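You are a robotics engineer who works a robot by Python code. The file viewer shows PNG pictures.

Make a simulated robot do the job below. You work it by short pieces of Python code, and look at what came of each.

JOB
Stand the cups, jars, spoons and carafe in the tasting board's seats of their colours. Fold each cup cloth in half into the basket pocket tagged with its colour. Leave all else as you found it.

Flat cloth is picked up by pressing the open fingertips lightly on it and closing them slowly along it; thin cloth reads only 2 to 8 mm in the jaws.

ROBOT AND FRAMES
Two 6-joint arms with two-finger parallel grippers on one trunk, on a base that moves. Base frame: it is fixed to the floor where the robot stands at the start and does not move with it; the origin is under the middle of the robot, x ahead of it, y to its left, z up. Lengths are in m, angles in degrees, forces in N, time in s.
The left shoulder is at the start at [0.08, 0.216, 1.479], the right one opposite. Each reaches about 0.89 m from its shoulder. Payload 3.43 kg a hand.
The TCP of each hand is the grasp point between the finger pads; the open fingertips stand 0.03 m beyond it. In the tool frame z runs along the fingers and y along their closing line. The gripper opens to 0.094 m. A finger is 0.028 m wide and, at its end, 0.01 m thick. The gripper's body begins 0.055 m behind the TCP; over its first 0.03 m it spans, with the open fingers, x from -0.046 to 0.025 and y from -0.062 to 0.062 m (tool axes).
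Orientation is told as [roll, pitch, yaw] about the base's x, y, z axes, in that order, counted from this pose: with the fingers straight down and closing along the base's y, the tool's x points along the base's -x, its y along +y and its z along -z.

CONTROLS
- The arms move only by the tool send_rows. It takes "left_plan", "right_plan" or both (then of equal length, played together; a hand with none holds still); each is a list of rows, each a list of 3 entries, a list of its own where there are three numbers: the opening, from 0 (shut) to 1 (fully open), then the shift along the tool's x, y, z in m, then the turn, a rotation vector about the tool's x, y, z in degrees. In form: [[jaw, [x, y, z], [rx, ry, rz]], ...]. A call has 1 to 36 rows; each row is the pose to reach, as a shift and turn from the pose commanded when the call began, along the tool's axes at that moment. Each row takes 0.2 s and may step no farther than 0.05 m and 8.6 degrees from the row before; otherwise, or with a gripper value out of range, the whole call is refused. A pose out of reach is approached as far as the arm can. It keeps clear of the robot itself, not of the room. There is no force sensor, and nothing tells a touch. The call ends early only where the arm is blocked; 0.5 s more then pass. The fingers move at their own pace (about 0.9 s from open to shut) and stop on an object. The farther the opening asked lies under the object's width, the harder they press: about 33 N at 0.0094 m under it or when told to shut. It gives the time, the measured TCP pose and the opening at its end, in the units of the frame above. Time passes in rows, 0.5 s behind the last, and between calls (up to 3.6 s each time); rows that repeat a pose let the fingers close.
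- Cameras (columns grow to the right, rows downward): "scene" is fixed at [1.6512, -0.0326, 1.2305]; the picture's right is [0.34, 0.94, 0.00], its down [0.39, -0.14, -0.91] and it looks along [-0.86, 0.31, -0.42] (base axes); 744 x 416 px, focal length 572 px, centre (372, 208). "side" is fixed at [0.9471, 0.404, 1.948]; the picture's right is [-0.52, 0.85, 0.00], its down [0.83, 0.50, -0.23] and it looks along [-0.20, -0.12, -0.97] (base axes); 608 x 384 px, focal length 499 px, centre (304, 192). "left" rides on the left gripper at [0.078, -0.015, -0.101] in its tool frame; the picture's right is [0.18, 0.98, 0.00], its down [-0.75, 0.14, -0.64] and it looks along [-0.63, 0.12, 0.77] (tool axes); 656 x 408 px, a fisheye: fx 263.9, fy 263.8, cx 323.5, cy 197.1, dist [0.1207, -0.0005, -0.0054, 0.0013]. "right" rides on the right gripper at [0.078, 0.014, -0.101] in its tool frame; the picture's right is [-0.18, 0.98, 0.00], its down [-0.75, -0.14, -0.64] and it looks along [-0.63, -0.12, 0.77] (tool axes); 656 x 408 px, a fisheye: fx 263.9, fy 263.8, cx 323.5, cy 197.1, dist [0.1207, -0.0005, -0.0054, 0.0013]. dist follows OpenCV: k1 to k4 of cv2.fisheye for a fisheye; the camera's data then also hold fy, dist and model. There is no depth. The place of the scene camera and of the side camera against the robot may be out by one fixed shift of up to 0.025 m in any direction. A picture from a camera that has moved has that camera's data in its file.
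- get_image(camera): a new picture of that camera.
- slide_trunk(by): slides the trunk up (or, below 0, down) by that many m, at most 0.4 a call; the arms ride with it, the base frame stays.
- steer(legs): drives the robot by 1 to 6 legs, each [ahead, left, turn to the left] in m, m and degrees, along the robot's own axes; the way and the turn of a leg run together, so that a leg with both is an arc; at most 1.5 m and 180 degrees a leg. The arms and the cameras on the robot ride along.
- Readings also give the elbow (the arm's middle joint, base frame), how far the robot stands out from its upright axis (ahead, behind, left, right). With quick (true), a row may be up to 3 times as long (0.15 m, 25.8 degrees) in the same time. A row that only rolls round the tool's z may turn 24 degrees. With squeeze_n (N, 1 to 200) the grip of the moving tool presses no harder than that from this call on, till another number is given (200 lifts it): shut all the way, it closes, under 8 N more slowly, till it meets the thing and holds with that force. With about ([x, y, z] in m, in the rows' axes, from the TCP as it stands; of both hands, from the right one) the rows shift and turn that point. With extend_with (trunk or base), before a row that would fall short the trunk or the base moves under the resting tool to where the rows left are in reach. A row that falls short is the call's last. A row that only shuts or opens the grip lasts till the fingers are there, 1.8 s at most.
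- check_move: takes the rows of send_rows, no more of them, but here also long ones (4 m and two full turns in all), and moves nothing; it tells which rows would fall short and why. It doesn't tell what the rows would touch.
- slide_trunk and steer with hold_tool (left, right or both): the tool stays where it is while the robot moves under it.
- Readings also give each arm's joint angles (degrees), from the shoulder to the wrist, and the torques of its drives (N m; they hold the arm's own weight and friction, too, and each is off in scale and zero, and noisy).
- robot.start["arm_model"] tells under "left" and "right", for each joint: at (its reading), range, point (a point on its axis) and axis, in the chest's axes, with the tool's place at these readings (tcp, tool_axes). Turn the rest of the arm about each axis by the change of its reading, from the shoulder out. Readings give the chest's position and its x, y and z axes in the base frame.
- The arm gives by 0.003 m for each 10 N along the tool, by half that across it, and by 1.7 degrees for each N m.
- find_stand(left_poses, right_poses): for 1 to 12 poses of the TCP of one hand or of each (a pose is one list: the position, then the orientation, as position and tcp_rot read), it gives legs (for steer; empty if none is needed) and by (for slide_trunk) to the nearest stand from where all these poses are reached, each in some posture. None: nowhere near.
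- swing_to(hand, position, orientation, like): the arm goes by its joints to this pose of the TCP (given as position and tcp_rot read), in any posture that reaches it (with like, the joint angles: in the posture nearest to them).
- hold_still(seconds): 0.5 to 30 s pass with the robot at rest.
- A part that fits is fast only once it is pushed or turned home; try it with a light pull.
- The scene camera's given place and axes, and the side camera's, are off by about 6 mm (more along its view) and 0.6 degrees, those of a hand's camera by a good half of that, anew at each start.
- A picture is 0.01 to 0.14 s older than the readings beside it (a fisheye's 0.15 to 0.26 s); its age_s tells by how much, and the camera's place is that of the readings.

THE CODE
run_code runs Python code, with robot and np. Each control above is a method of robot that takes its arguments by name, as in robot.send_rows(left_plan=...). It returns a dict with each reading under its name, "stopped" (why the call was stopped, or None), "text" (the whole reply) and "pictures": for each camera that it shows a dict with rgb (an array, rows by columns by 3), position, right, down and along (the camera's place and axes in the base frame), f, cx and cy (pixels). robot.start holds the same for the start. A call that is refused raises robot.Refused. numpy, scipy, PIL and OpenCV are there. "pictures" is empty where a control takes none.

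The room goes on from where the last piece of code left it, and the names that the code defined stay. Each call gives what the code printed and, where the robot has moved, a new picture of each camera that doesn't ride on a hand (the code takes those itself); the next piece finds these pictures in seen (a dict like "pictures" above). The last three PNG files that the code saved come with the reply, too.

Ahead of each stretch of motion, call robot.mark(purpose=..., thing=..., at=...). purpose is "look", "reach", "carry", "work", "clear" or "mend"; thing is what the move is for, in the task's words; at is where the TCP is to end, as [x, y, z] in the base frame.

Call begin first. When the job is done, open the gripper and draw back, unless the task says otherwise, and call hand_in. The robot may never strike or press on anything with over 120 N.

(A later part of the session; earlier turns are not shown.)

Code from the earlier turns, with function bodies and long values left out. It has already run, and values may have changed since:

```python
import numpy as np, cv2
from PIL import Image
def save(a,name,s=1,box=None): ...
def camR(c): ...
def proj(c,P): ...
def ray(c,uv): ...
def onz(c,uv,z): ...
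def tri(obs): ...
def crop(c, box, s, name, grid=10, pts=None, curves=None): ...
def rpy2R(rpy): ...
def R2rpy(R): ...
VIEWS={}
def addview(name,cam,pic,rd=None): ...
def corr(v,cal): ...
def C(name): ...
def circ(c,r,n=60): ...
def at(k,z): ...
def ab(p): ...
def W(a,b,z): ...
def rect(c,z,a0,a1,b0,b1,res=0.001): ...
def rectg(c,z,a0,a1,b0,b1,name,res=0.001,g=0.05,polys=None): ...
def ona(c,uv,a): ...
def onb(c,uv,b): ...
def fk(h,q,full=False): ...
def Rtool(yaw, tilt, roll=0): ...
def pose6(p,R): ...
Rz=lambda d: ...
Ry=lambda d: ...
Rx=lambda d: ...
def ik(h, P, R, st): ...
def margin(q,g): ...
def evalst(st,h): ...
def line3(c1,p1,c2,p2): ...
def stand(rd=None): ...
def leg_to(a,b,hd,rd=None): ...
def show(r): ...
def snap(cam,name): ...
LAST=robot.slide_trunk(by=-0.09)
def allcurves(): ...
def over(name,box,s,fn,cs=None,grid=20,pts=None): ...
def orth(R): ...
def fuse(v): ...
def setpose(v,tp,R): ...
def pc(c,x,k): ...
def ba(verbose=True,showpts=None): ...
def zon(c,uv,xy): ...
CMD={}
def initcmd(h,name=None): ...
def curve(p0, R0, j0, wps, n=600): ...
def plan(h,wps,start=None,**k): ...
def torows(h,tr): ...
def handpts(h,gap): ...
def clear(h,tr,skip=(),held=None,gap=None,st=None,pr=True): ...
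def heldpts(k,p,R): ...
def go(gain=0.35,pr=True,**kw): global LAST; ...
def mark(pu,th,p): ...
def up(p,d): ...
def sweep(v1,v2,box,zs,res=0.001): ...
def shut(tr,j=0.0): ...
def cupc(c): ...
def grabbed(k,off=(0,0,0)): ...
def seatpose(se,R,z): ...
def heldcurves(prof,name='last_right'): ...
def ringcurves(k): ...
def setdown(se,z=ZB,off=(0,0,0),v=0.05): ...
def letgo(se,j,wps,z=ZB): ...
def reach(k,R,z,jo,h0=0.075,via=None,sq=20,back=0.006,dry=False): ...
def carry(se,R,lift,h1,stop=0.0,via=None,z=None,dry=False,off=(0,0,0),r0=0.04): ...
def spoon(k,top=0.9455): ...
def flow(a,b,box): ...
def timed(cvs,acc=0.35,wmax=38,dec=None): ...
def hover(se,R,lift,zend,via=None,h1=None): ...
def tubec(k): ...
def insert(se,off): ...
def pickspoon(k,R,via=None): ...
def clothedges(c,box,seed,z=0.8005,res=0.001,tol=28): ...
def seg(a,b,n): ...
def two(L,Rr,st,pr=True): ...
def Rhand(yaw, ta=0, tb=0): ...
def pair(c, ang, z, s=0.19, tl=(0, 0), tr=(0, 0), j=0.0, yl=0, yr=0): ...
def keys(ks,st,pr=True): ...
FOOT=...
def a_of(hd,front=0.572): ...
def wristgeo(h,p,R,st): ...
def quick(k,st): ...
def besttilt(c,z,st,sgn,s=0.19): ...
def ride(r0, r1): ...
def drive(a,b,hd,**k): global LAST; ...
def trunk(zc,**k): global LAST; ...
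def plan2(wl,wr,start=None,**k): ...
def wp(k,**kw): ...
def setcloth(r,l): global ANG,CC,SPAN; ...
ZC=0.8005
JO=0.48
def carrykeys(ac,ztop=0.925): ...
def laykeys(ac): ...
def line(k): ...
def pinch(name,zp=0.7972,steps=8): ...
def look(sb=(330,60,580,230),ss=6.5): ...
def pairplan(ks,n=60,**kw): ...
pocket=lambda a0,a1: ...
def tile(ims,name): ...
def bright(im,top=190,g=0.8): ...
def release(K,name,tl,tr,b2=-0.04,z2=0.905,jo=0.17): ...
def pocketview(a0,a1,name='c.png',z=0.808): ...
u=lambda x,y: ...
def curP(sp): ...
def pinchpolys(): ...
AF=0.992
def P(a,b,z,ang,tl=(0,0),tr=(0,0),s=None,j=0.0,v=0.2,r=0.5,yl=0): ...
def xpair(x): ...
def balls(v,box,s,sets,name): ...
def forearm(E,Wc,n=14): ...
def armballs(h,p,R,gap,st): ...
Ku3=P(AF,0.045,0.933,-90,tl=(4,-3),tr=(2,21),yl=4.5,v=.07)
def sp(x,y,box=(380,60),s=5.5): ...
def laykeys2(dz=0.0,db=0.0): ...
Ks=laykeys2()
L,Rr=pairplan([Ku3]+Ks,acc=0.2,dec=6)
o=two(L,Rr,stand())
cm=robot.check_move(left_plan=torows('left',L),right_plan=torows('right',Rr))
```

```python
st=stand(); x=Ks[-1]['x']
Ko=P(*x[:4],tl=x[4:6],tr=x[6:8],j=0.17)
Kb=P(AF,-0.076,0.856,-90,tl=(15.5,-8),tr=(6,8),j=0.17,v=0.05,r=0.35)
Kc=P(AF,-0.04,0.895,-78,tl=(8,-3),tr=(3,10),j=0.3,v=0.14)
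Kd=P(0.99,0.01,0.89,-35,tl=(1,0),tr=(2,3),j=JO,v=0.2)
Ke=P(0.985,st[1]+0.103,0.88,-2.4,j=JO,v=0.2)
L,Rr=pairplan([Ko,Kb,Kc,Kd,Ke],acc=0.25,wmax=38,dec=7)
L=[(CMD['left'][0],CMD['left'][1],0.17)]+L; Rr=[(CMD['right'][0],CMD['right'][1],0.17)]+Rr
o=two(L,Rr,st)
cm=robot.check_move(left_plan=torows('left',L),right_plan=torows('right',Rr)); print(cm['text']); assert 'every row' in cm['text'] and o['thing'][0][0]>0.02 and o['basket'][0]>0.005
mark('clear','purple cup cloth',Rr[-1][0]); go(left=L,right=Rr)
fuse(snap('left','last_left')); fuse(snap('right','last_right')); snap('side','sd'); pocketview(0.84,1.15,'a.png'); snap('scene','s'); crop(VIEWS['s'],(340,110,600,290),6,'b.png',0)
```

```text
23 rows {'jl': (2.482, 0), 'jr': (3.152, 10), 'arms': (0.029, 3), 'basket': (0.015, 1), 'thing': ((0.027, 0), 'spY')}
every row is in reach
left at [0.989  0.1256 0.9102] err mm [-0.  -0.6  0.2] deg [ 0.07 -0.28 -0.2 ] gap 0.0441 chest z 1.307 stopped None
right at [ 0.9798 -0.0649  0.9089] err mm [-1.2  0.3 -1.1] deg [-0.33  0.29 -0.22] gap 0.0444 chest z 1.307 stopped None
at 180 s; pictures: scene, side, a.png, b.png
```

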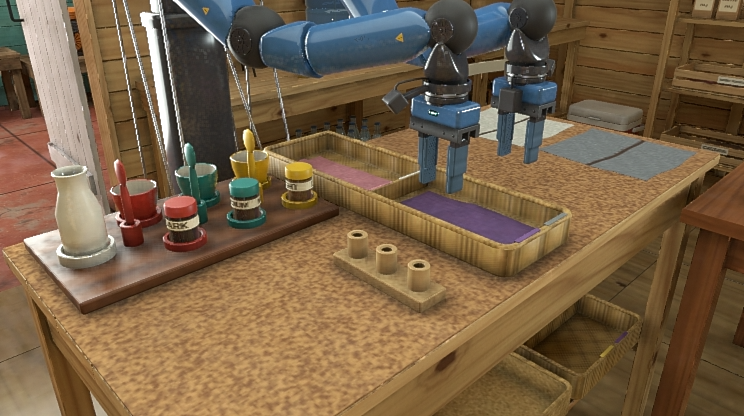

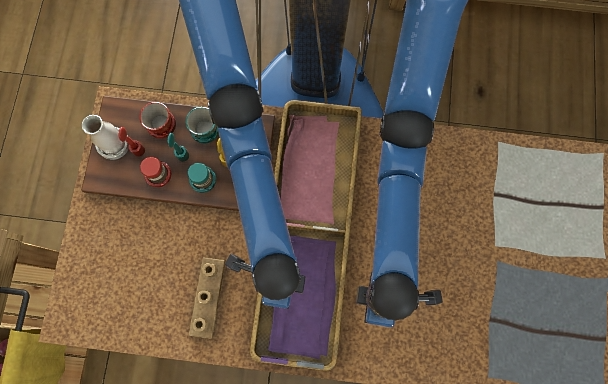

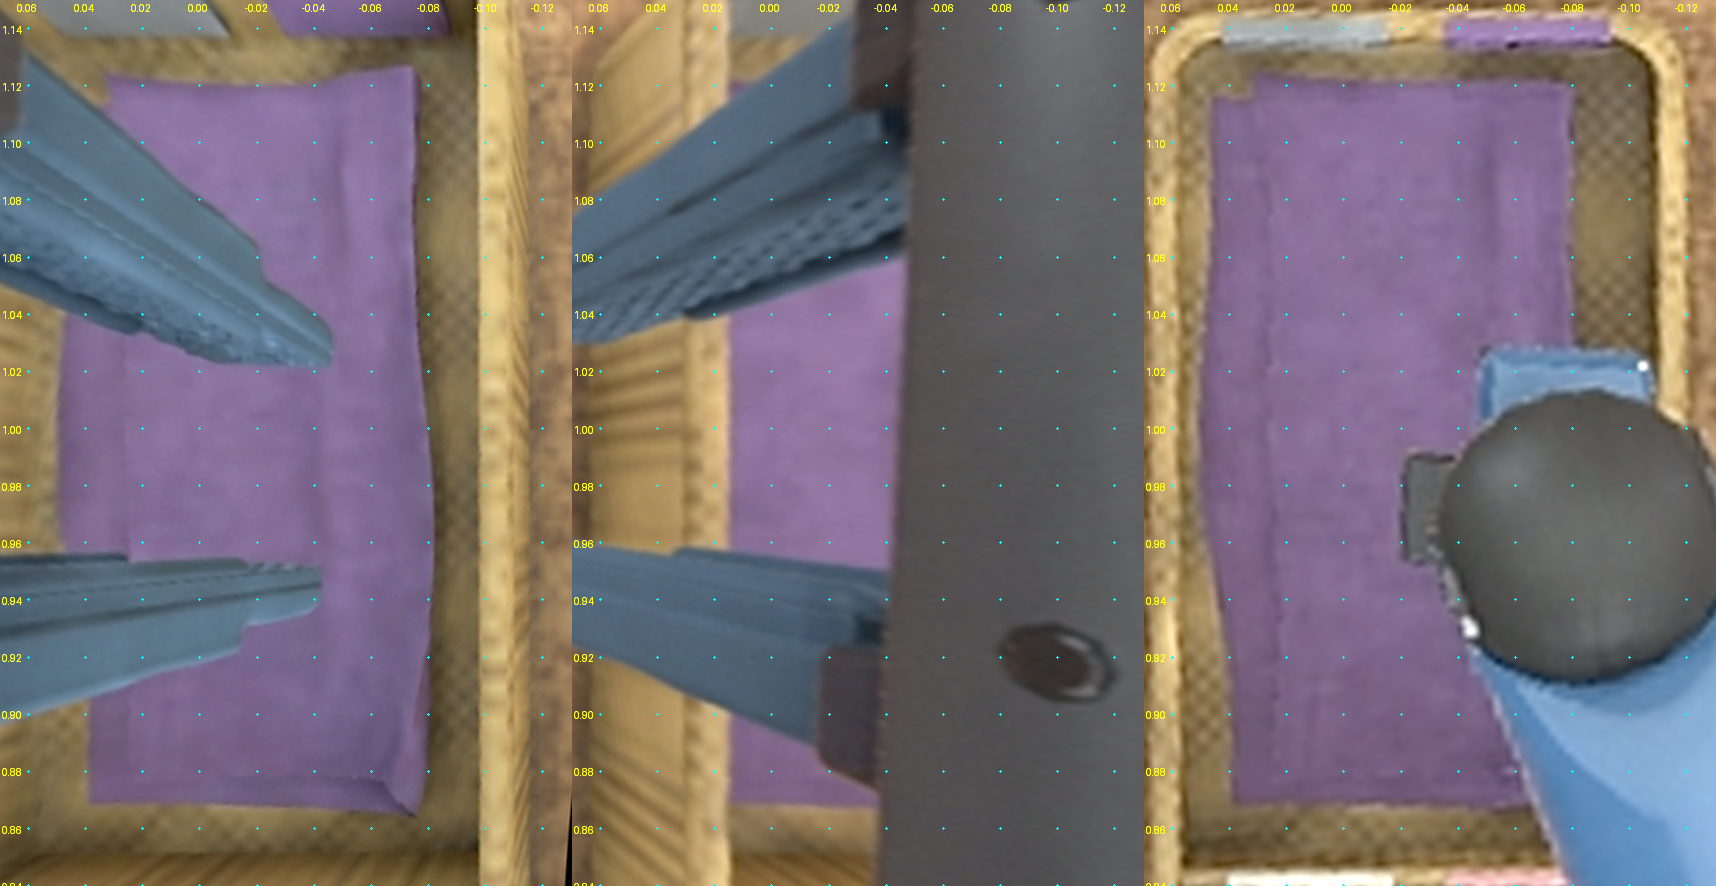

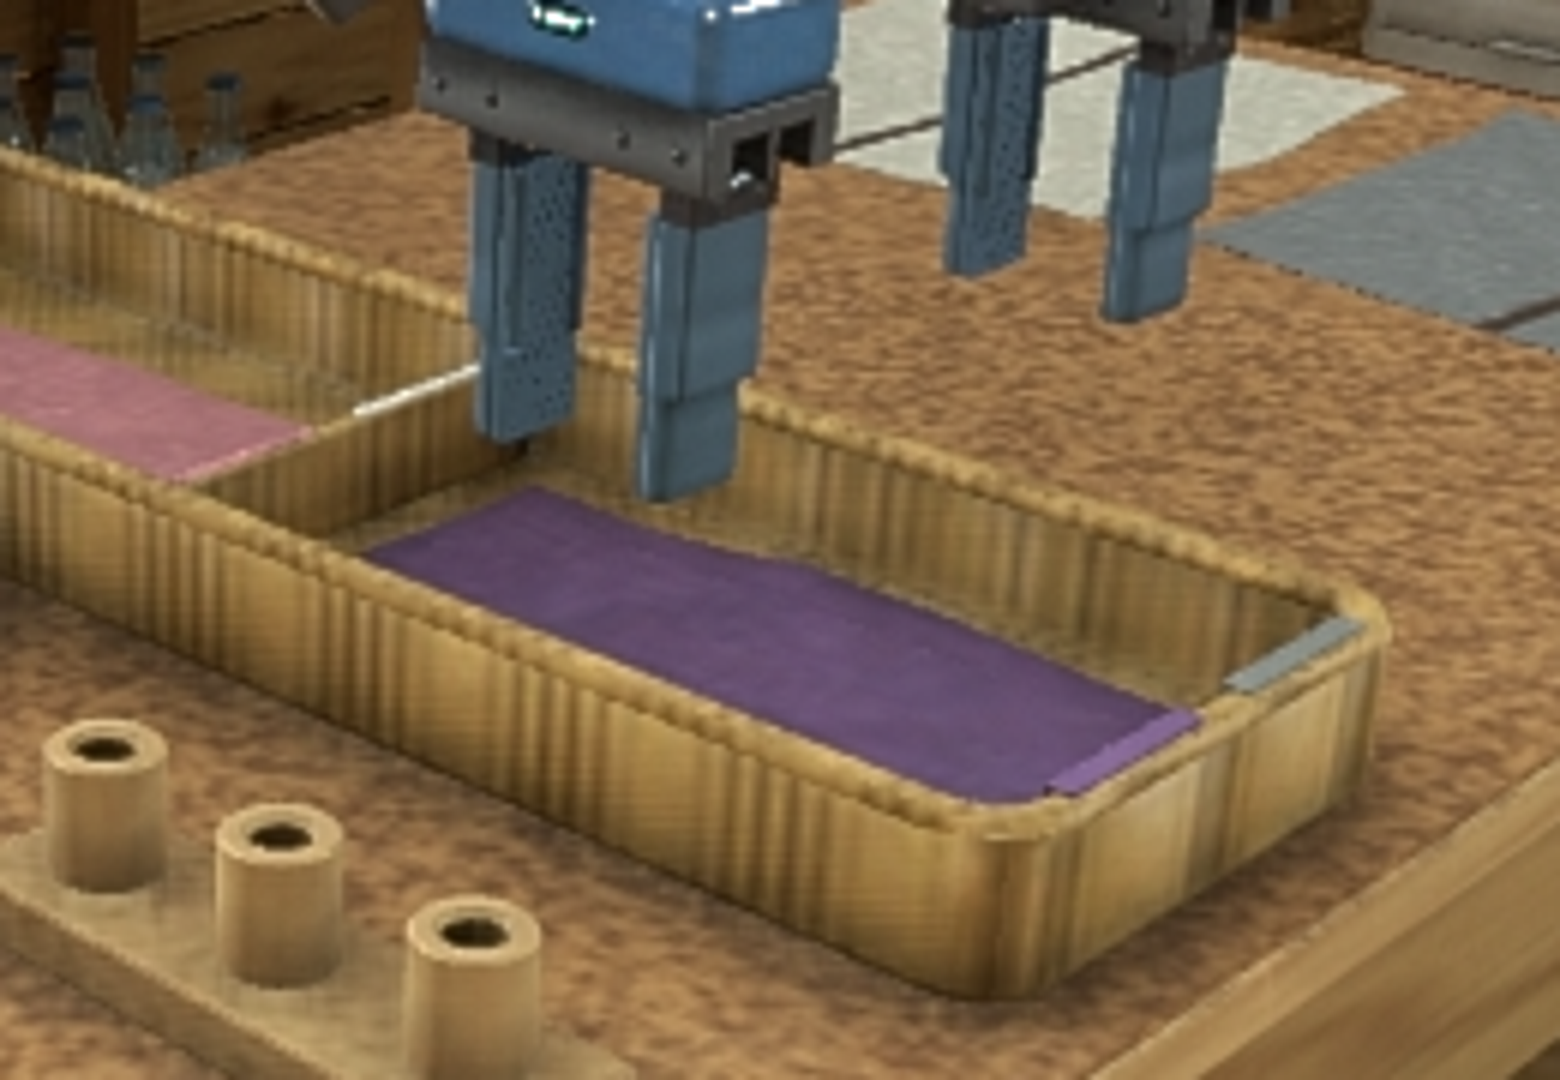

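```python
print(robot.start['text'])
setcloth((0.993,0.424),(1.001,0.616))
for a0 in(0.32,0.33,0.338):
  for b0 in(0.36,0.38,0.40,0.42):
    s2=(a0,b0,0,1.307); print(a0,b0,[np.round(quick(pair(CC,ANG,z,SPAN,tr=tr),s2)[:2],1).tolist() for z,tr in((0.7972,(0,0)),(0.905,(0,0)))])
```

```text
time_s: 0.0
left_position: [0.4812, 0.3573, 0.9944]
left_tcp_rot: [0.0, 0.0, 0.0]
left_finger_gap: 0.0941
left_joint angles: [19.4, 12.0, 0.0, 96.8, 0.0, -108.8, -19.3]
left_joint torques: [-0.44, 7.75, -0.32, 6.57, 0.12, -0.04, -0.08]
left_elbow: [0.1869, 0.2536, 1.1332]
right_position: [0.5391, -0.0337, 1.0649]
right_tcp_rot: [0.0, -0.1, 0.0]
right_finger_gap: 0.0942
right_joint angles: [-21.6, 25.7, 0.0, 89.4, 0.0, -115.1, 21.6]
right_joint torques: [-0.14, 16.44, 0.01, 6.7, 0.42, 0.16, -0.03]
right_elbow: [0.2547, -0.1446, 1.1685]
trunk travel left (down, up): [-0.811, 0.029]
robot x, y, heading: [-0.0015, 0.0023, -0.0]
stands out: [0.59, 0.332, 0.418, 0.306]
chest position: [0.001, 0.0, 1.4796]
chest axes: [[1.0, 0.0, -0.0002], [0.0, 1.0, -0.0001], [0.0002, 0.0001, 1.0]]
[0.997 0.52 ] -2.3859440303887816 0.19216659439142902
0.32 0.36 [[15.2, -19.0], [8.2, 5.0]]
0.32 0.38 [[15.8, -13.7], [8.0, 10.6]]
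0.32 0.4 [[16.0, -8.7], [8.0, 15.9]]
0.32 0.42 [[15.8, -4.0], [8.0, 15.0]]
0.33 0.36 [[21.5, -13.2], [6.4, 11.2]]
0.33 0.38 [[22.2, -7.8], [6.2, 16.7]]
0.33 0.4 [[22.4, -2.7], [6.2, 14.5]]
0.33 0.42 [[22.2, 2.0], [6.2, 12.6]]
0.338 0.36 [[23.0, -8.5], [5.0, 16.0]]
0.338 0.38 [[22.8, -3.1], [4.9, 14.6]]
0.338 0.4 [[22.7, 2.0], [4.8, 12.6]]
0.338 0.42 [[22.8, 6.8], [4.9, 10.9]]
at 180 s; pictures: none, as the robot has not moved
```

```python
print(FOOT.round(3))
for zc in(1.307,1.29,1.275):
 for a0 in(0.315,0.325):
  for b0 in(0.42,0.45,0.48,0.51):
    s2=(a0,b0,0,zc); print(zc,a0,b0,[np.round(quick(pair(CC,ANG,z,SPAN,tr=tr),s2)[:2],1).tolist() for z,tr in((0.7972,(0,0)),(0.905,(0,0)))])
snap('side','sd'); bright(rectg(C('sd'),0.22,0.1,0.7,-0.45,0.35,None,0.001,0.05)).save('a.png')
```

```text
[[ 0.245  0.16 ]
 [ 0.225  0.2  ]
 [ 0.16   0.295]
 [ 0.1    0.31 ]
 [ 0.245 -0.16 ]
 [ 0.225 -0.2  ]
 [ 0.16  -0.295]
 [ 0.1   -0.31 ]]
1.307 0.315 0.42 [[12.7, -7.0], [9.0, 16.4]]
1.307 0.315 0.45 [[11.6, -0.8], [9.3, 13.7]]
1.307 0.315 0.48 [[9.5, 4.6], [10.0, 11.7]]
1.307 0.315 0.51 [[6.6, 9.1], [11.0, 10.1]]
1.307 0.325 0.42 [[19.0, -1.0], [7.1, 13.8]]
1.307 0.325 0.45 [[17.9, 5.3], [7.4, 11.4]]
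1.307 0.325 0.48 [[15.8, 10.8], [8.0, 9.6]]
1.307 0.325 0.51 [[12.9, 15.3], [8.9, 8.2]]
1.29 0.315 0.42 [[17.4, -2.4], [6.5, 13.6]]
1.29 0.315 0.45 [[16.3, 3.8], [6.8, 11.1]]
1.29 0.315 0.48 [[14.3, 9.3], [7.5, 9.1]]
1.29 0.315 0.51 [[11.3, 13.8], [8.4, 7.6]]
1.29 0.325 0.42 [[22.3, 3.6], [4.7, 11.1]]
1.29 0.325 0.45 [[22.7, 10.0], [5.0, 8.9]]
1.29 0.325 0.48 [[20.7, 15.5], [5.6, 7.1]]
1.29 0.325 0.51 [[17.6, 20.1], [6.5, 5.7]]
1.275 0.315 0.42 [[21.4, 1.4], [4.4, 11.3]]
1.275 0.315 0.45 [[20.3, 7.7], [4.7, 8.9]]
1.275 0.315 0.48 [[18.3, 13.2], [5.4, 7.0]]
1.275 0.315 0.51 [[15.2, 17.8], [6.3, 5.5]]
1.275 0.325 0.42 [[19.4, 7.5], [2.6, 9.0]]
1.275 0.325 0.45 [[19.8, 13.9], [2.9, 6.7]]
1.275 0.325 0.48 [[20.6, 19.5], [3.5, 5.0]]
1.275 0.325 0.51 [[21.6, 20.7], [4.4, 3.6]]
at 180 s; pictures: a.png
```

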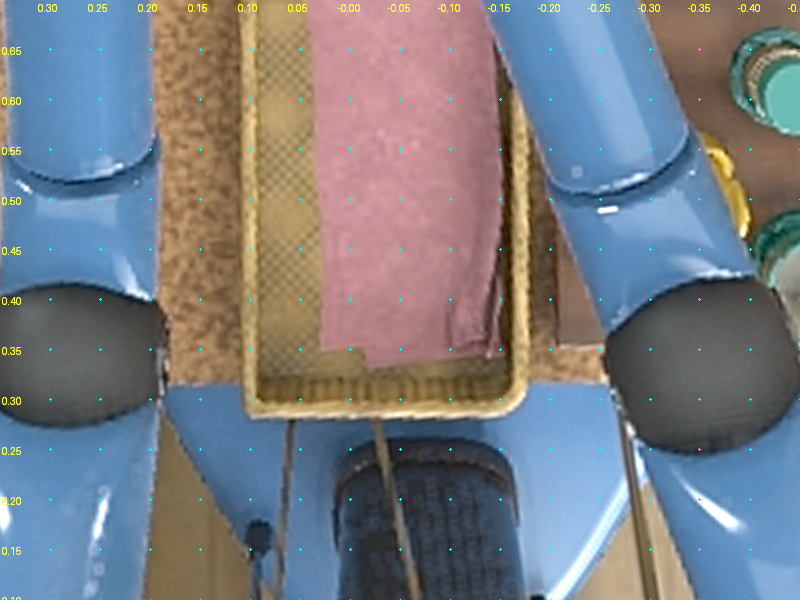

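```python
tile([Image.fromarray(VIEWS[v]['rgb']) for v in('left0','last_right')],'a.png')
tile([bright(rectg(C(v),0.0,-0.3,1.3,0.2,1.5,None,0.002,0.1)) for v in('left0','last_right','left1')],'b.png')
tile([Image.fromarray(VIEWS[v]['rgb']) for v in('left1','left2')],'c.png')
```

```text
at 180 s; pictures: a.png, b.png, c.png
```

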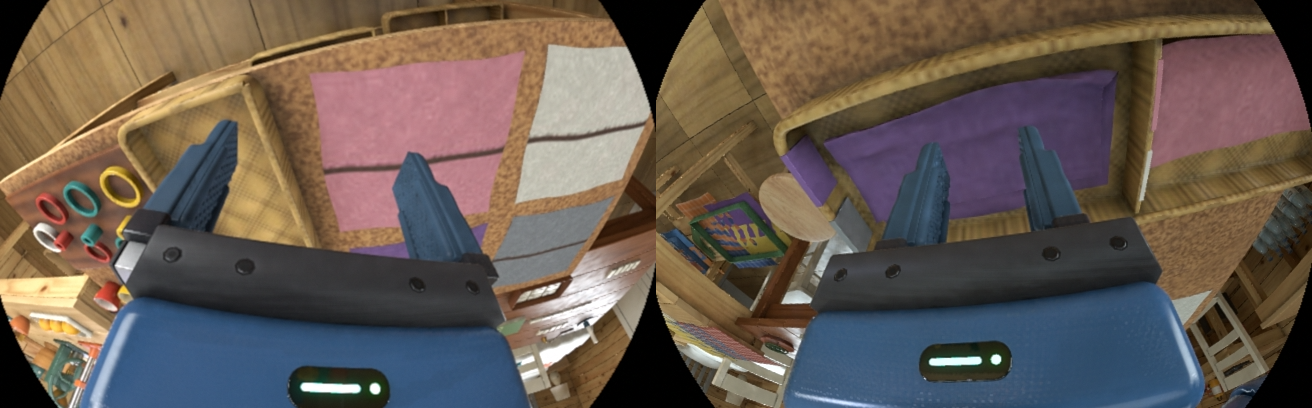

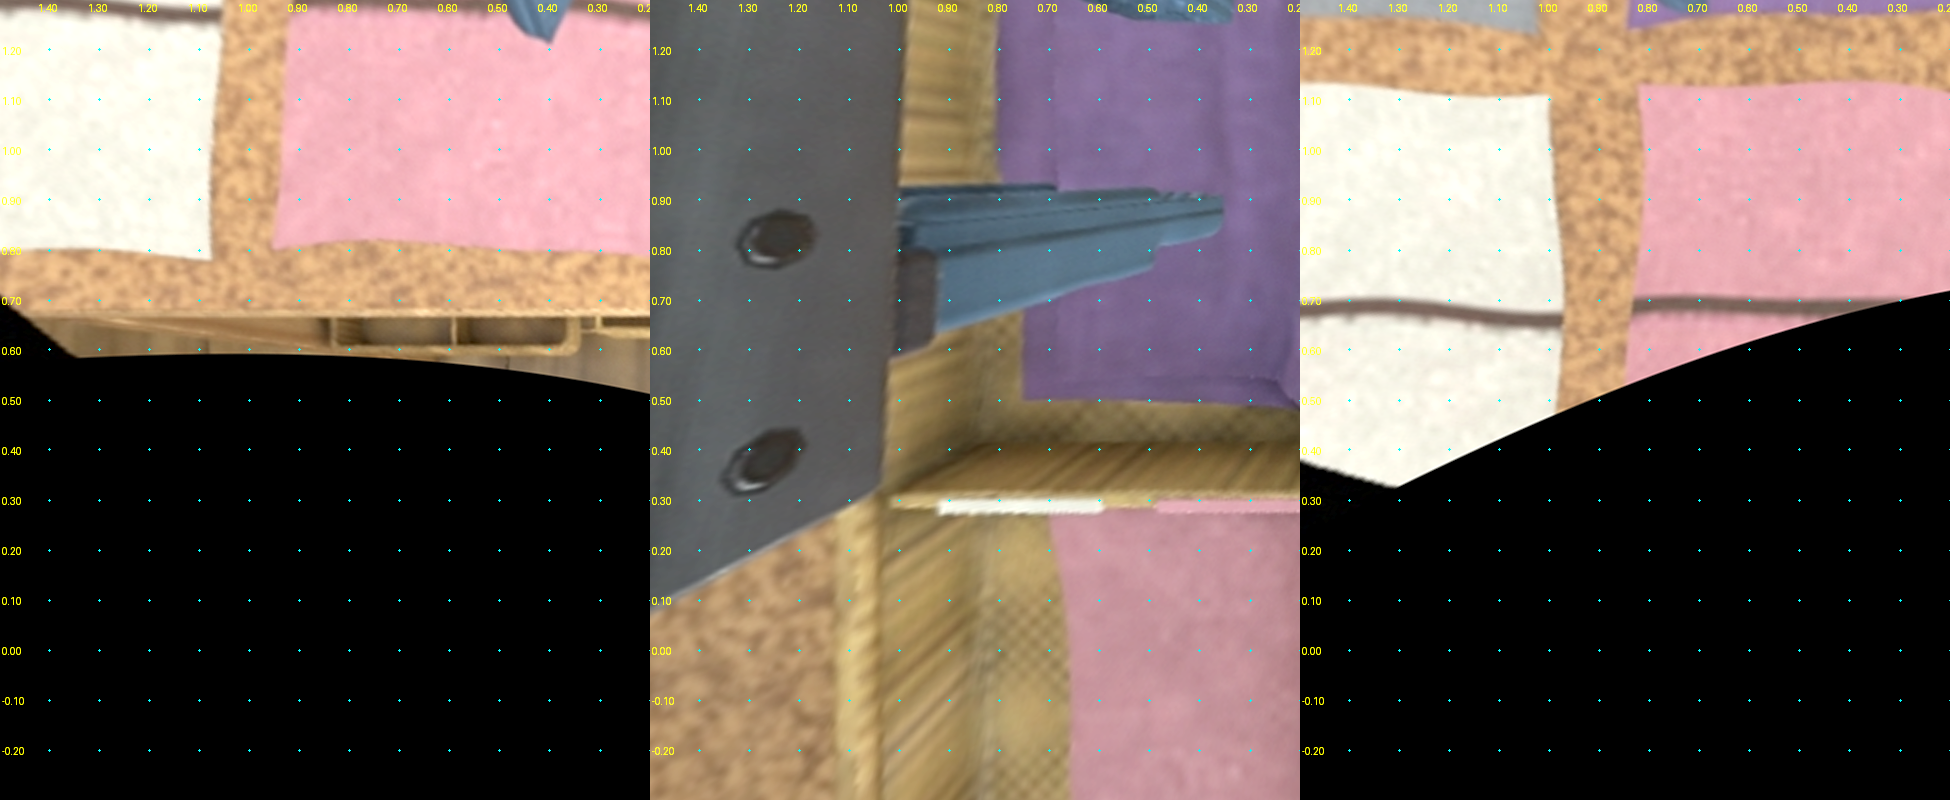

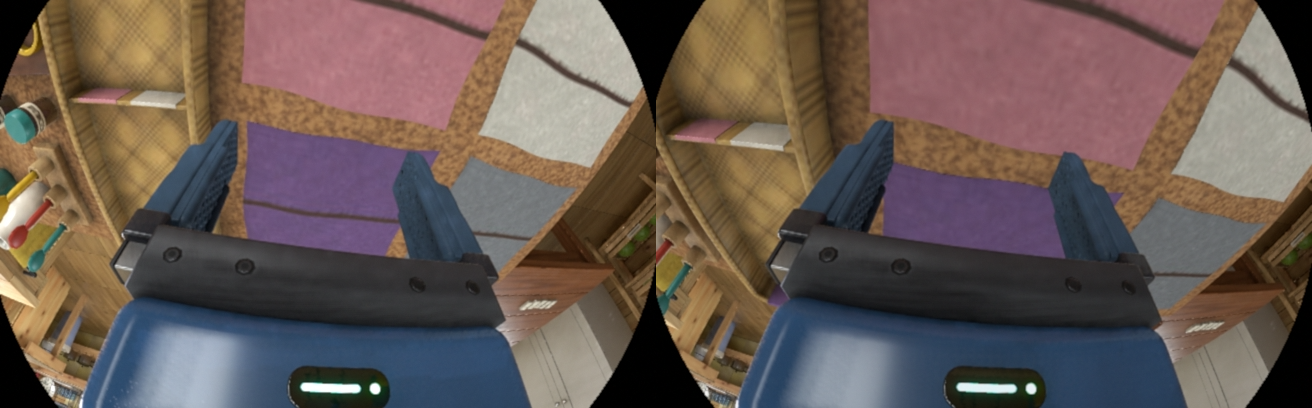

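```python
tile([bright(rectg(C('sd'),0.0,-0.5,0.9,-0.2,1.2,None,0.002,0.1)),bright(rectg(C('last_right'),0.0,-1.6,0.9,-0.2,2.8,None,0.004,0.2))],'a.png')
crop(VIEWS['last_right'],(480,120,656,408),4,'b.png',20)
crop(VIEWS['scene0'],(280,0,744,200),3.5,'c.png',20)
```

```text
at 180 s; pictures: a.png, b.png, c.png
```

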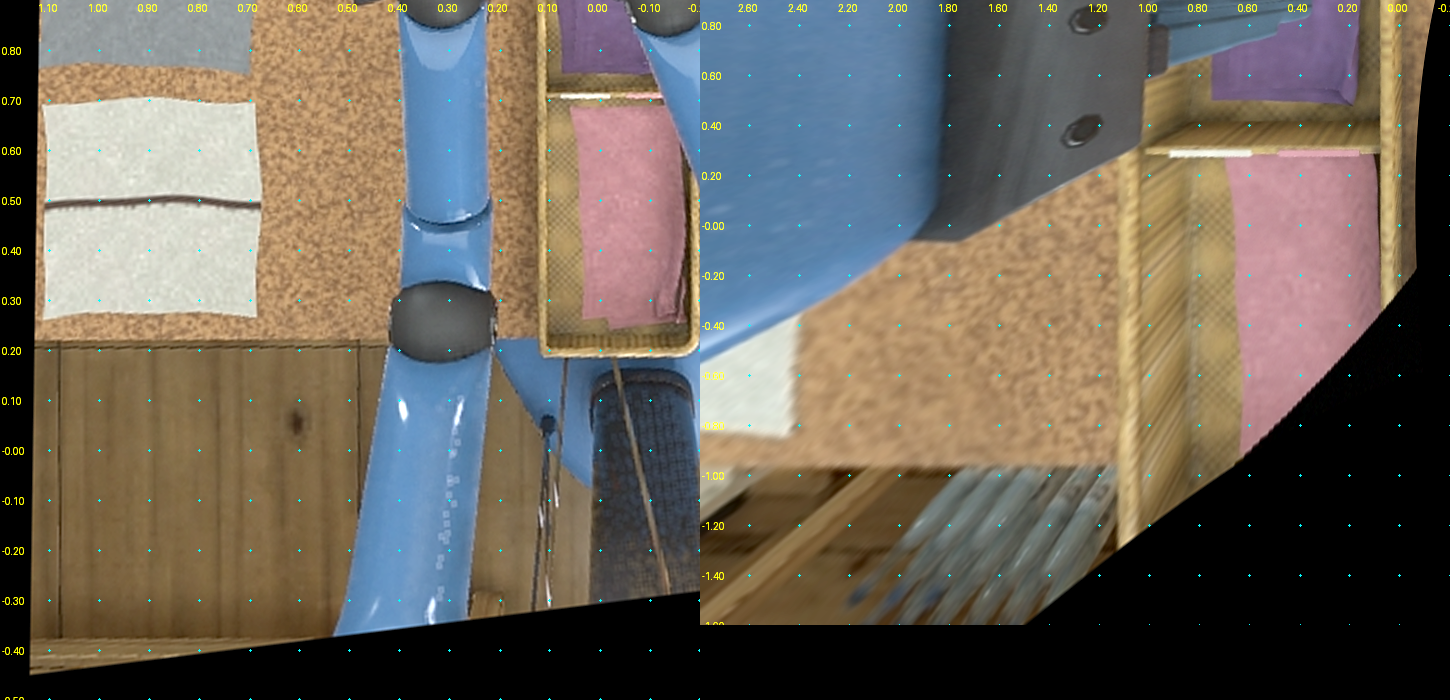

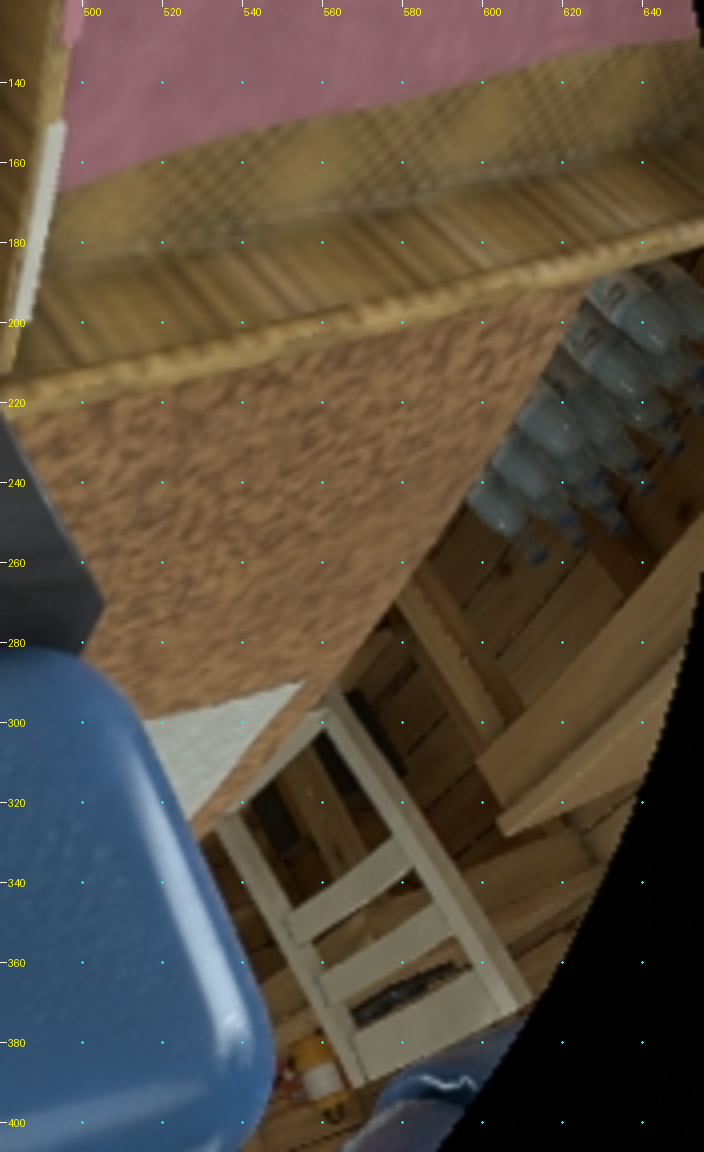

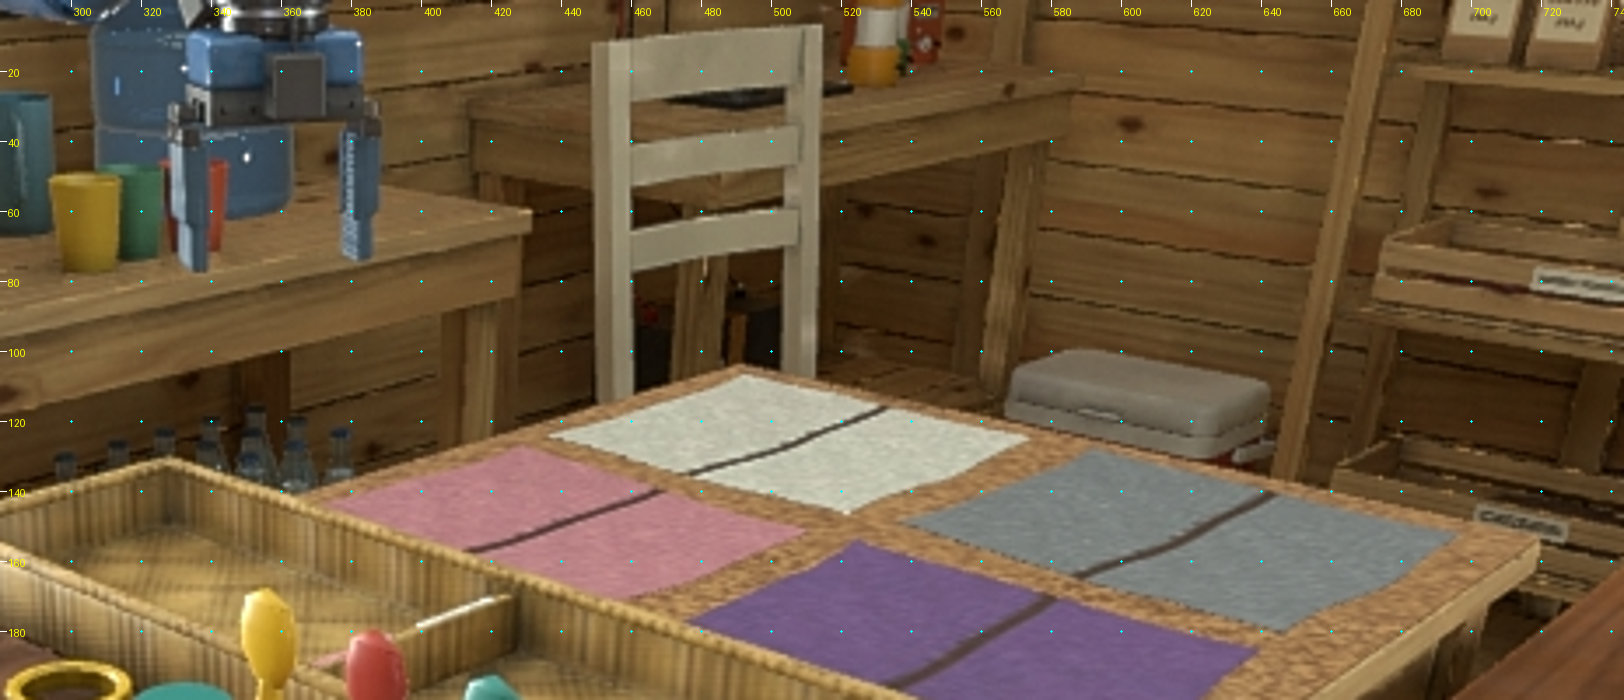

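```python
for nm,(s_,r_) in dict(bench=((431,60),(606,328)),chairL=((449,12),(612,371)),chairR=((514,7),(569,391))).items():
    o=tri([(C('scene0'),s_),(C('last_right'),r_)]); print(nm,o, ab(o[0]).round(3))
```

```text
bench (array([-0.82283751,  1.14798353,  0.73135205]), [[0.1, 0.1], [0.1, 0.0]]) [-0.282  1.384  0.731]
chairL (array([-0.67739343,  1.15548885,  0.95801255]), [[0.3, 0.2], [0.3, 0.0]]) [-0.147  1.331  0.958]
chairR (array([-0.9063144 ,  1.62338238,  0.94745518]), [[-0.2, -0.3], [-0.2, -0.1]]) [-0.164  1.852  0.947]
at 180 s; pictures: none, as the robot has not moved
```

```python
mark('reach','grey cup cloth',pair(CC,ANG,ZC+0.005,SPAN,j=JO)[1][0]); drive(0.329,0.445,0)
snap('side','sd')
tile([bright(rectg(C(v),ZC,0.84,1.16,0.37,0.69,None,0.0006,0.02,pinchpolys())) for v in('last_left','sd','last_right')],'a.png')
bright(rectg(C('sd'),0.808,0.54,1.16,-0.14,0.08,None,0.0005,0.02)).save('b.png')
```

```text
leg [-0.01   0.517  0.096] t 7.599999999999994 stand [0.3301 0.432  0.1685 1.3065] stopped in leg 1: the robot was blocked (the scanner: something stands in the base's way); the commanded pose is now the measured one
at 188 s; pictures: scene, side, a.png, b.png
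```

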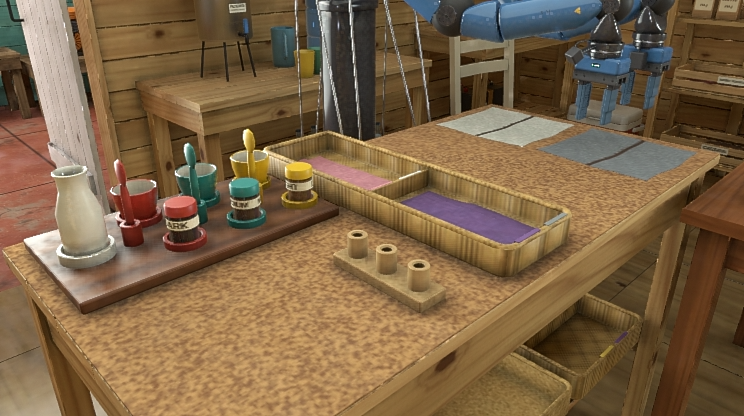

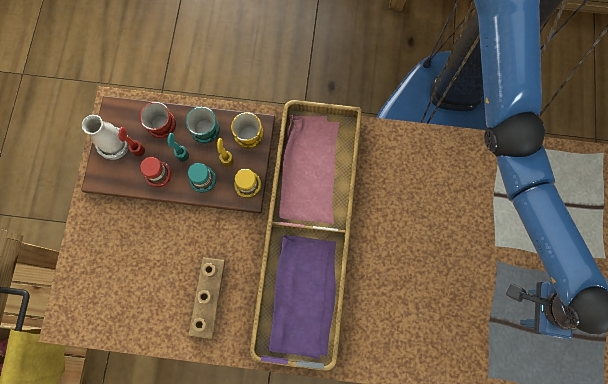

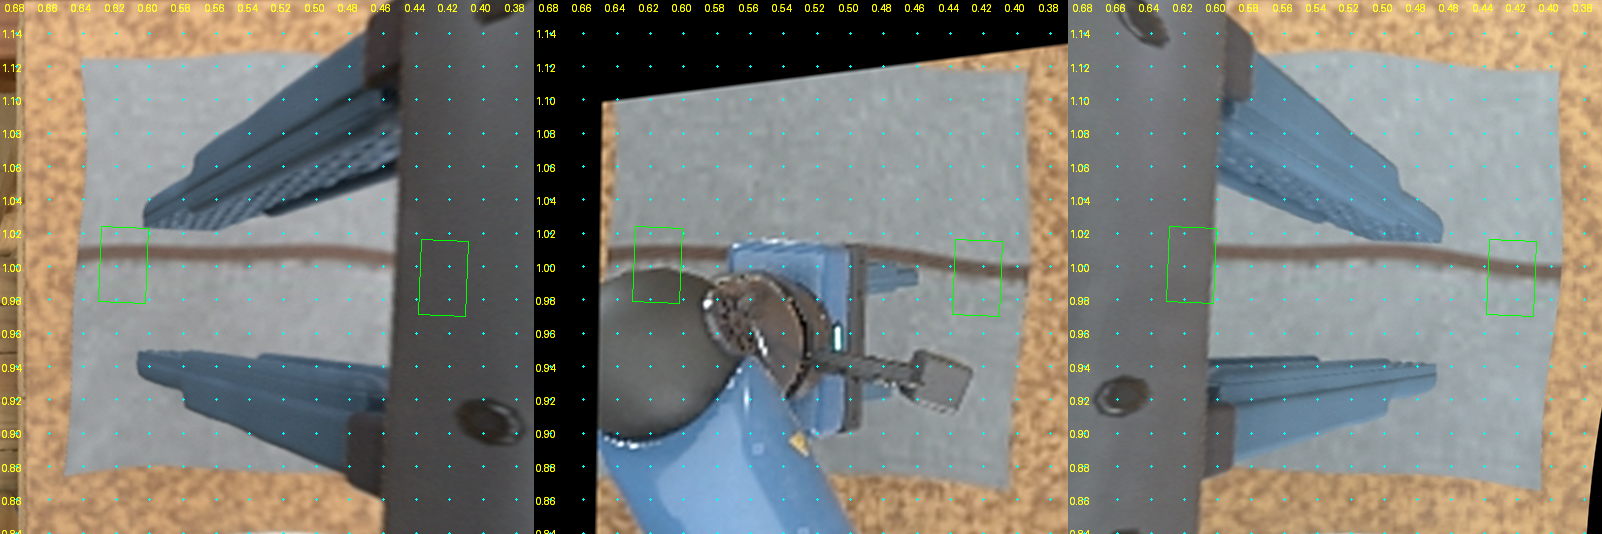

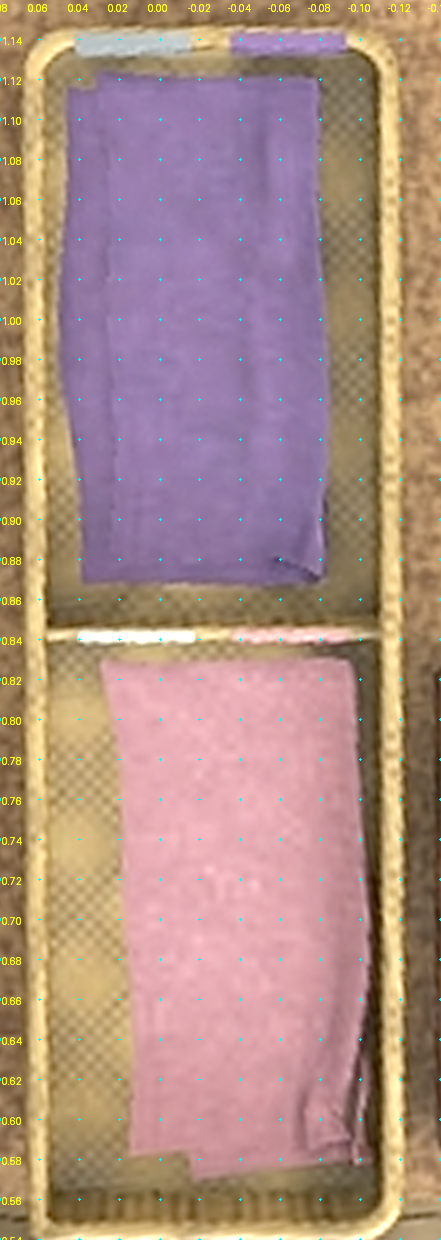

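```python
print(LAST['text'])
setcloth((0.9925,0.423),(1.0005,0.614)); st=stand()
k1=pair(CC,ANG,ZC+0.035,SPAN,j=JO); k2=pair(CC,ANG,ZC+0.005,SPAN,j=JO)
L,Rr=plan2([wp(k1[0],v=0.18,r=0.025),wp(k2[0],v=0.08)],[wp(k1[1],v=0.18,r=0.025),wp(k2[1],v=0.08)],dec=7)
two(L,Rr,st); kp=pair(CC,ANG,0.7972,SPAN,j=JO); keys([kp],st)
cm=robot.check_move(left_plan=torows('left',L+[kp[0]]),right_plan=torows('right',Rr+[kp[1]])); print(cm['text'])
```

```text
time_s: 187.7
left_position: [0.6354, 0.9782, 0.9092]
left_tcp_rot: [0.3, 0.0, -68.2]
left_finger_gap: 0.0441
left_joint angles: [-1.6, 39.0, 0.0, 69.6, 0.0, -108.3, -90.9]
left_joint torques: [-0.41, 12.92, -0.17, 6.65, 0.14, -0.01, -0.05]
left_elbow: [0.3455, 0.8562, 1.0486]
right_position: [0.7053, 0.7992, 0.9096]
right_tcp_rot: [0.4, 0.2, 111.7]
right_finger_gap: 0.0444
right_joint angles: [-21.7, 46.3, 0.0, 56.1, 0.0, -102.8, -65.8]
right_joint torques: [-0.44, 21.26, -0.36, 7.24, 0.4, 0.11, -0.08]
right_elbow: [0.4831, 0.571, 1.0825]
trunk travel left (down, up): [-0.638, 0.202]
robot x, y, heading: [0.1204, 0.5304, 24.2]
stands out: [0.7, 0.41, 0.378, 0.371]
chest position: [0.1249, 0.5291, 1.3065]
chest axes: [[0.9116, 0.411, -0.0003], [-0.411, 0.9116, 0.0], [0.0003, 0.0002, 1.0]]
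stopped in leg 1: the robot was blocked (the scanner: something stands in the base's way); the commanded pose is now the measured one
[0.9965 0.5185] -2.398421334092474 0.1911674658512792
7 rows {'jl': (8.31, 0), 'jr': (8.082, 6), 'arms': (0.098, 0), 'basket': (0.268, 6), 'thing': ((0.468, 2), 'jarY')}
1 rows {'jl': (21.881, 0), 'jr': (5.753, 0), 'arms': (0.099, 0), 'basket': (0.266, 0), 'thing': ((0.475, 0), 'jarY')}
every row is in reach
at 188 s; pictures: scene, side
```

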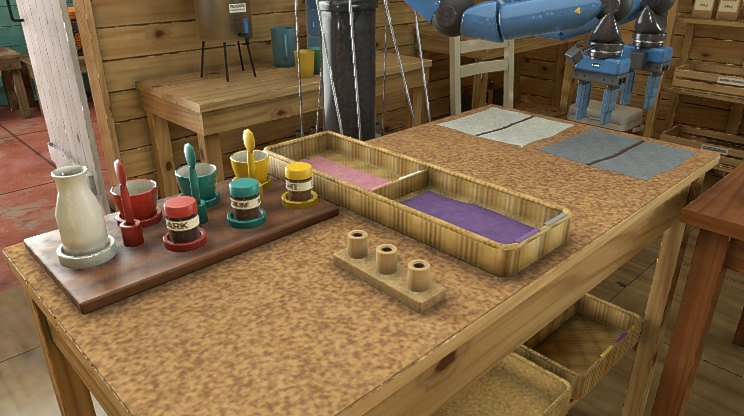

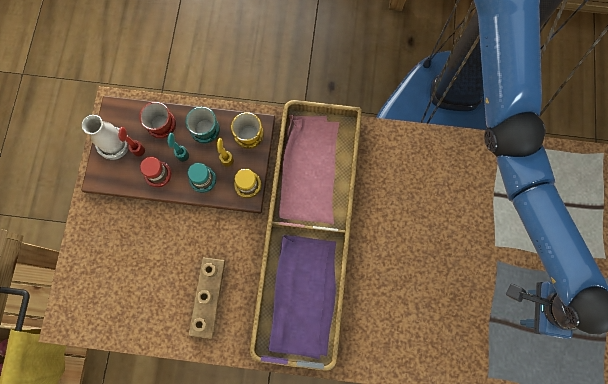

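```python
mark('reach','grey cup cloth',Rr[-1][0]); go(left=L,right=Rr,gain=0.6)
print(LAST['left_joint torques'],LAST['right_joint torques'])
pinch('grey cup cloth')
fuse(snap('left','last_left')); fuse(snap('right','last_right'))
tile([bright(rectg(C(v),ZC,0.84,1.16,0.37,0.69,None,0.0006,0.02)) for v in('last_left','last_right')],'a.png')
a=crop(VIEWS['last_left'],(260,80,400,200),6,None,0); b=crop(VIEWS['last_right'],(260,80,400,200),6,None,0); tile([bright(a),bright(b)],'b.png')
```

```text
left at [1.0013 0.615  0.8362] err mm [0.8 1.  0.7] deg [ 0.   -0.13  0.11] gap 0.0441 chest z 1.3065 stopped None
right at [0.9923 0.4224 0.8354] err mm [-0.2 -0.6 -0.1] deg [0.1  0.13 0.08] gap 0.0444 chest z 1.3065 stopped None
[-0.08, 13.41, -0.23, 6.89, 0.14, -0.01, -0.11] [-0.04, 21.79, -0.05, 6.98, 0.43, 0.17, -0.05]
left at [0.9996 0.615  0.8315] err mm [-0.9  1.   4.3] deg [ 0.29 -0.31  0.02] gap 0.0019 chest z 1.3072 stopped None
right at [0.9924 0.4226 0.8316] err mm [-0.1 -0.4  4.4] deg [ 0.1   0.02 -0.01] gap 0.0018 chest z 1.3072 stopped None
[-0.4, 11.11, -0.25, 4.22, 0.16, -0.03, -0.05] [-0.16, 18.15, 0.01, 4.71, 0.38, 0.27, 0.0]
at 194 s; pictures: scene, side, a.png, b.png
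```

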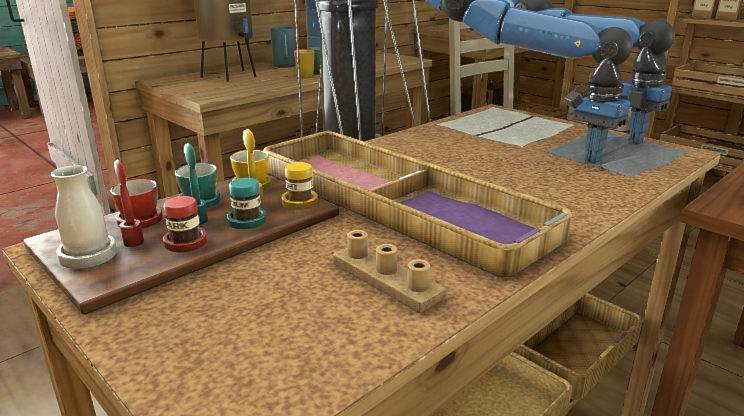

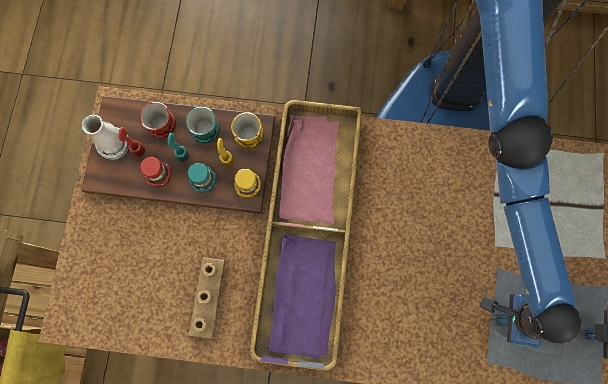

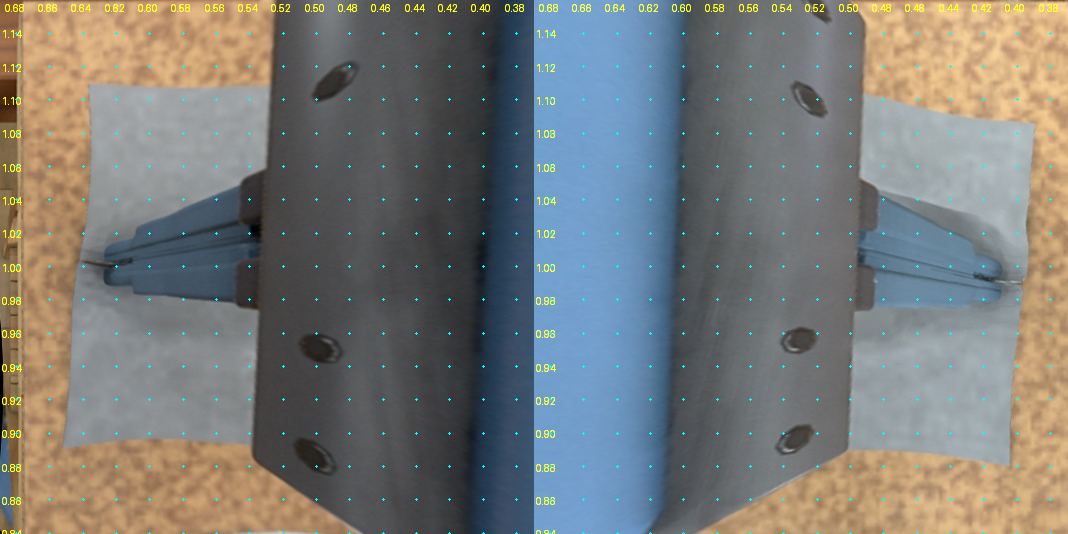

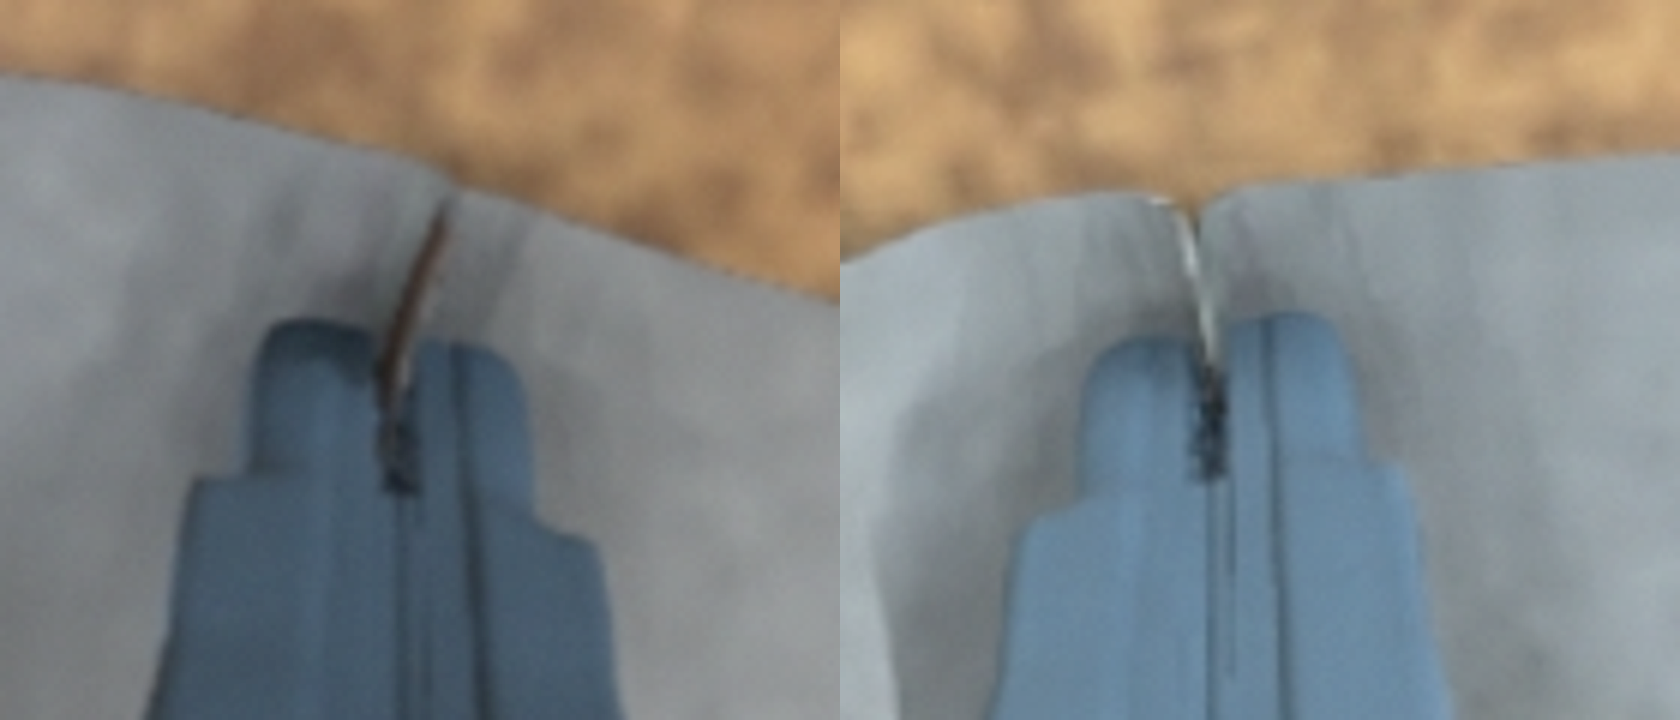

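```python
st=stand(); sl=(0.339,-0.074,0,1.307); da=st[0]-sl[0]; db=st[1]-sl[1]
for tl,tr,yl in(((3,-3),(3,22),4),((3,-2),(5,23),4),((2,-2),(6,24),4),((3,-3),(7,22),4)):
    K=P(AF,0.046,0.972,-90,tl=tl,tr=tr,yl=yl); keys([xpair(K['x'])],sl)
K0=P(*CC,0.7972,ANG); K1=P(CC[0]-0.003,CC[1]+0.004,0.905,ANG,tl=(2,0),v=.12,r=.3)
K2=P(AF+da,0.046+db-0.01,0.955,-45,tl=(6,0),tr=(6,11),yl=1); K3=P(AF+da,0.046+db,0.972,-90,tl=(3,-3),tr=(5,23),yl=4)
L,Rr=pairplan([K0,K1,K2,K3],acc=0.25,wmax=36,dec=6); two(L,Rr,st)
print(np.array([quick([l,r],st) for l,r in zip(L,Rr)]).round(3).T[:3])
cm=robot.check_move(left_plan=torows('left',L),right_plan=torows('right',Rr)); print(cm['text'])
```

```text
1 rows {'jl': (3.569, 0), 'jr': (4.522, 0), 'arms': (0.009, 0), 'basket': (0.12, 0), 'thing': ((0.073, 0), 'spY')}
1 rows {'jl': (3.784, 0), 'jr': (5.909, 0), 'arms': (0.01, 0), 'basket': (0.119, 0), 'thing': ((0.071, 0), 'spY')}
1 rows {'jl': (3.735, 0), 'jr': (6.893, 0), 'arms': (0.016, 0), 'basket': (0.118, 0), 'thing': ((0.07, 0), 'spY')}
1 rows {'jl': (3.569, 0), 'jr': (6.356, 0), 'arms': (0.009, 0), 'basket': (0.119, 0), 'thing': ((0.073, 0), 'spY')}
23 rows {'jl': (3.568, 22), 'jr': (0.974, 12), 'arms': (0.012, 21), 'basket': (0.258, 13), 'thing': ((0.445, 11), 'cupY')}
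[[22.287 20.257 16.117 12.294  9.227  8.098  8.055  8.579  9.129  9.752
  10.459 11.241 12.103 13.036 14.033 15.128 15.46  12.792 11.145 10.23
   9.86   9.725  9.706]
 [ 5.455 10.476 16.459 17.708 13.225  9.697  7.049  5.058  3.513  2.364
   1.583  1.129  0.974  1.104  1.495  2.139  2.999  3.969  4.813  5.43
   5.727  5.845  5.862]
 [ 0.099  0.099  0.099  0.099  0.1    0.102  0.104  0.107  0.11   0.113
   0.104  0.093  0.082  0.072  0.065  0.059  0.055  0.046  0.039  0.035
   0.033  0.032  0.032]]
every row is in reach
at 194 s; pictures: scene, side
```

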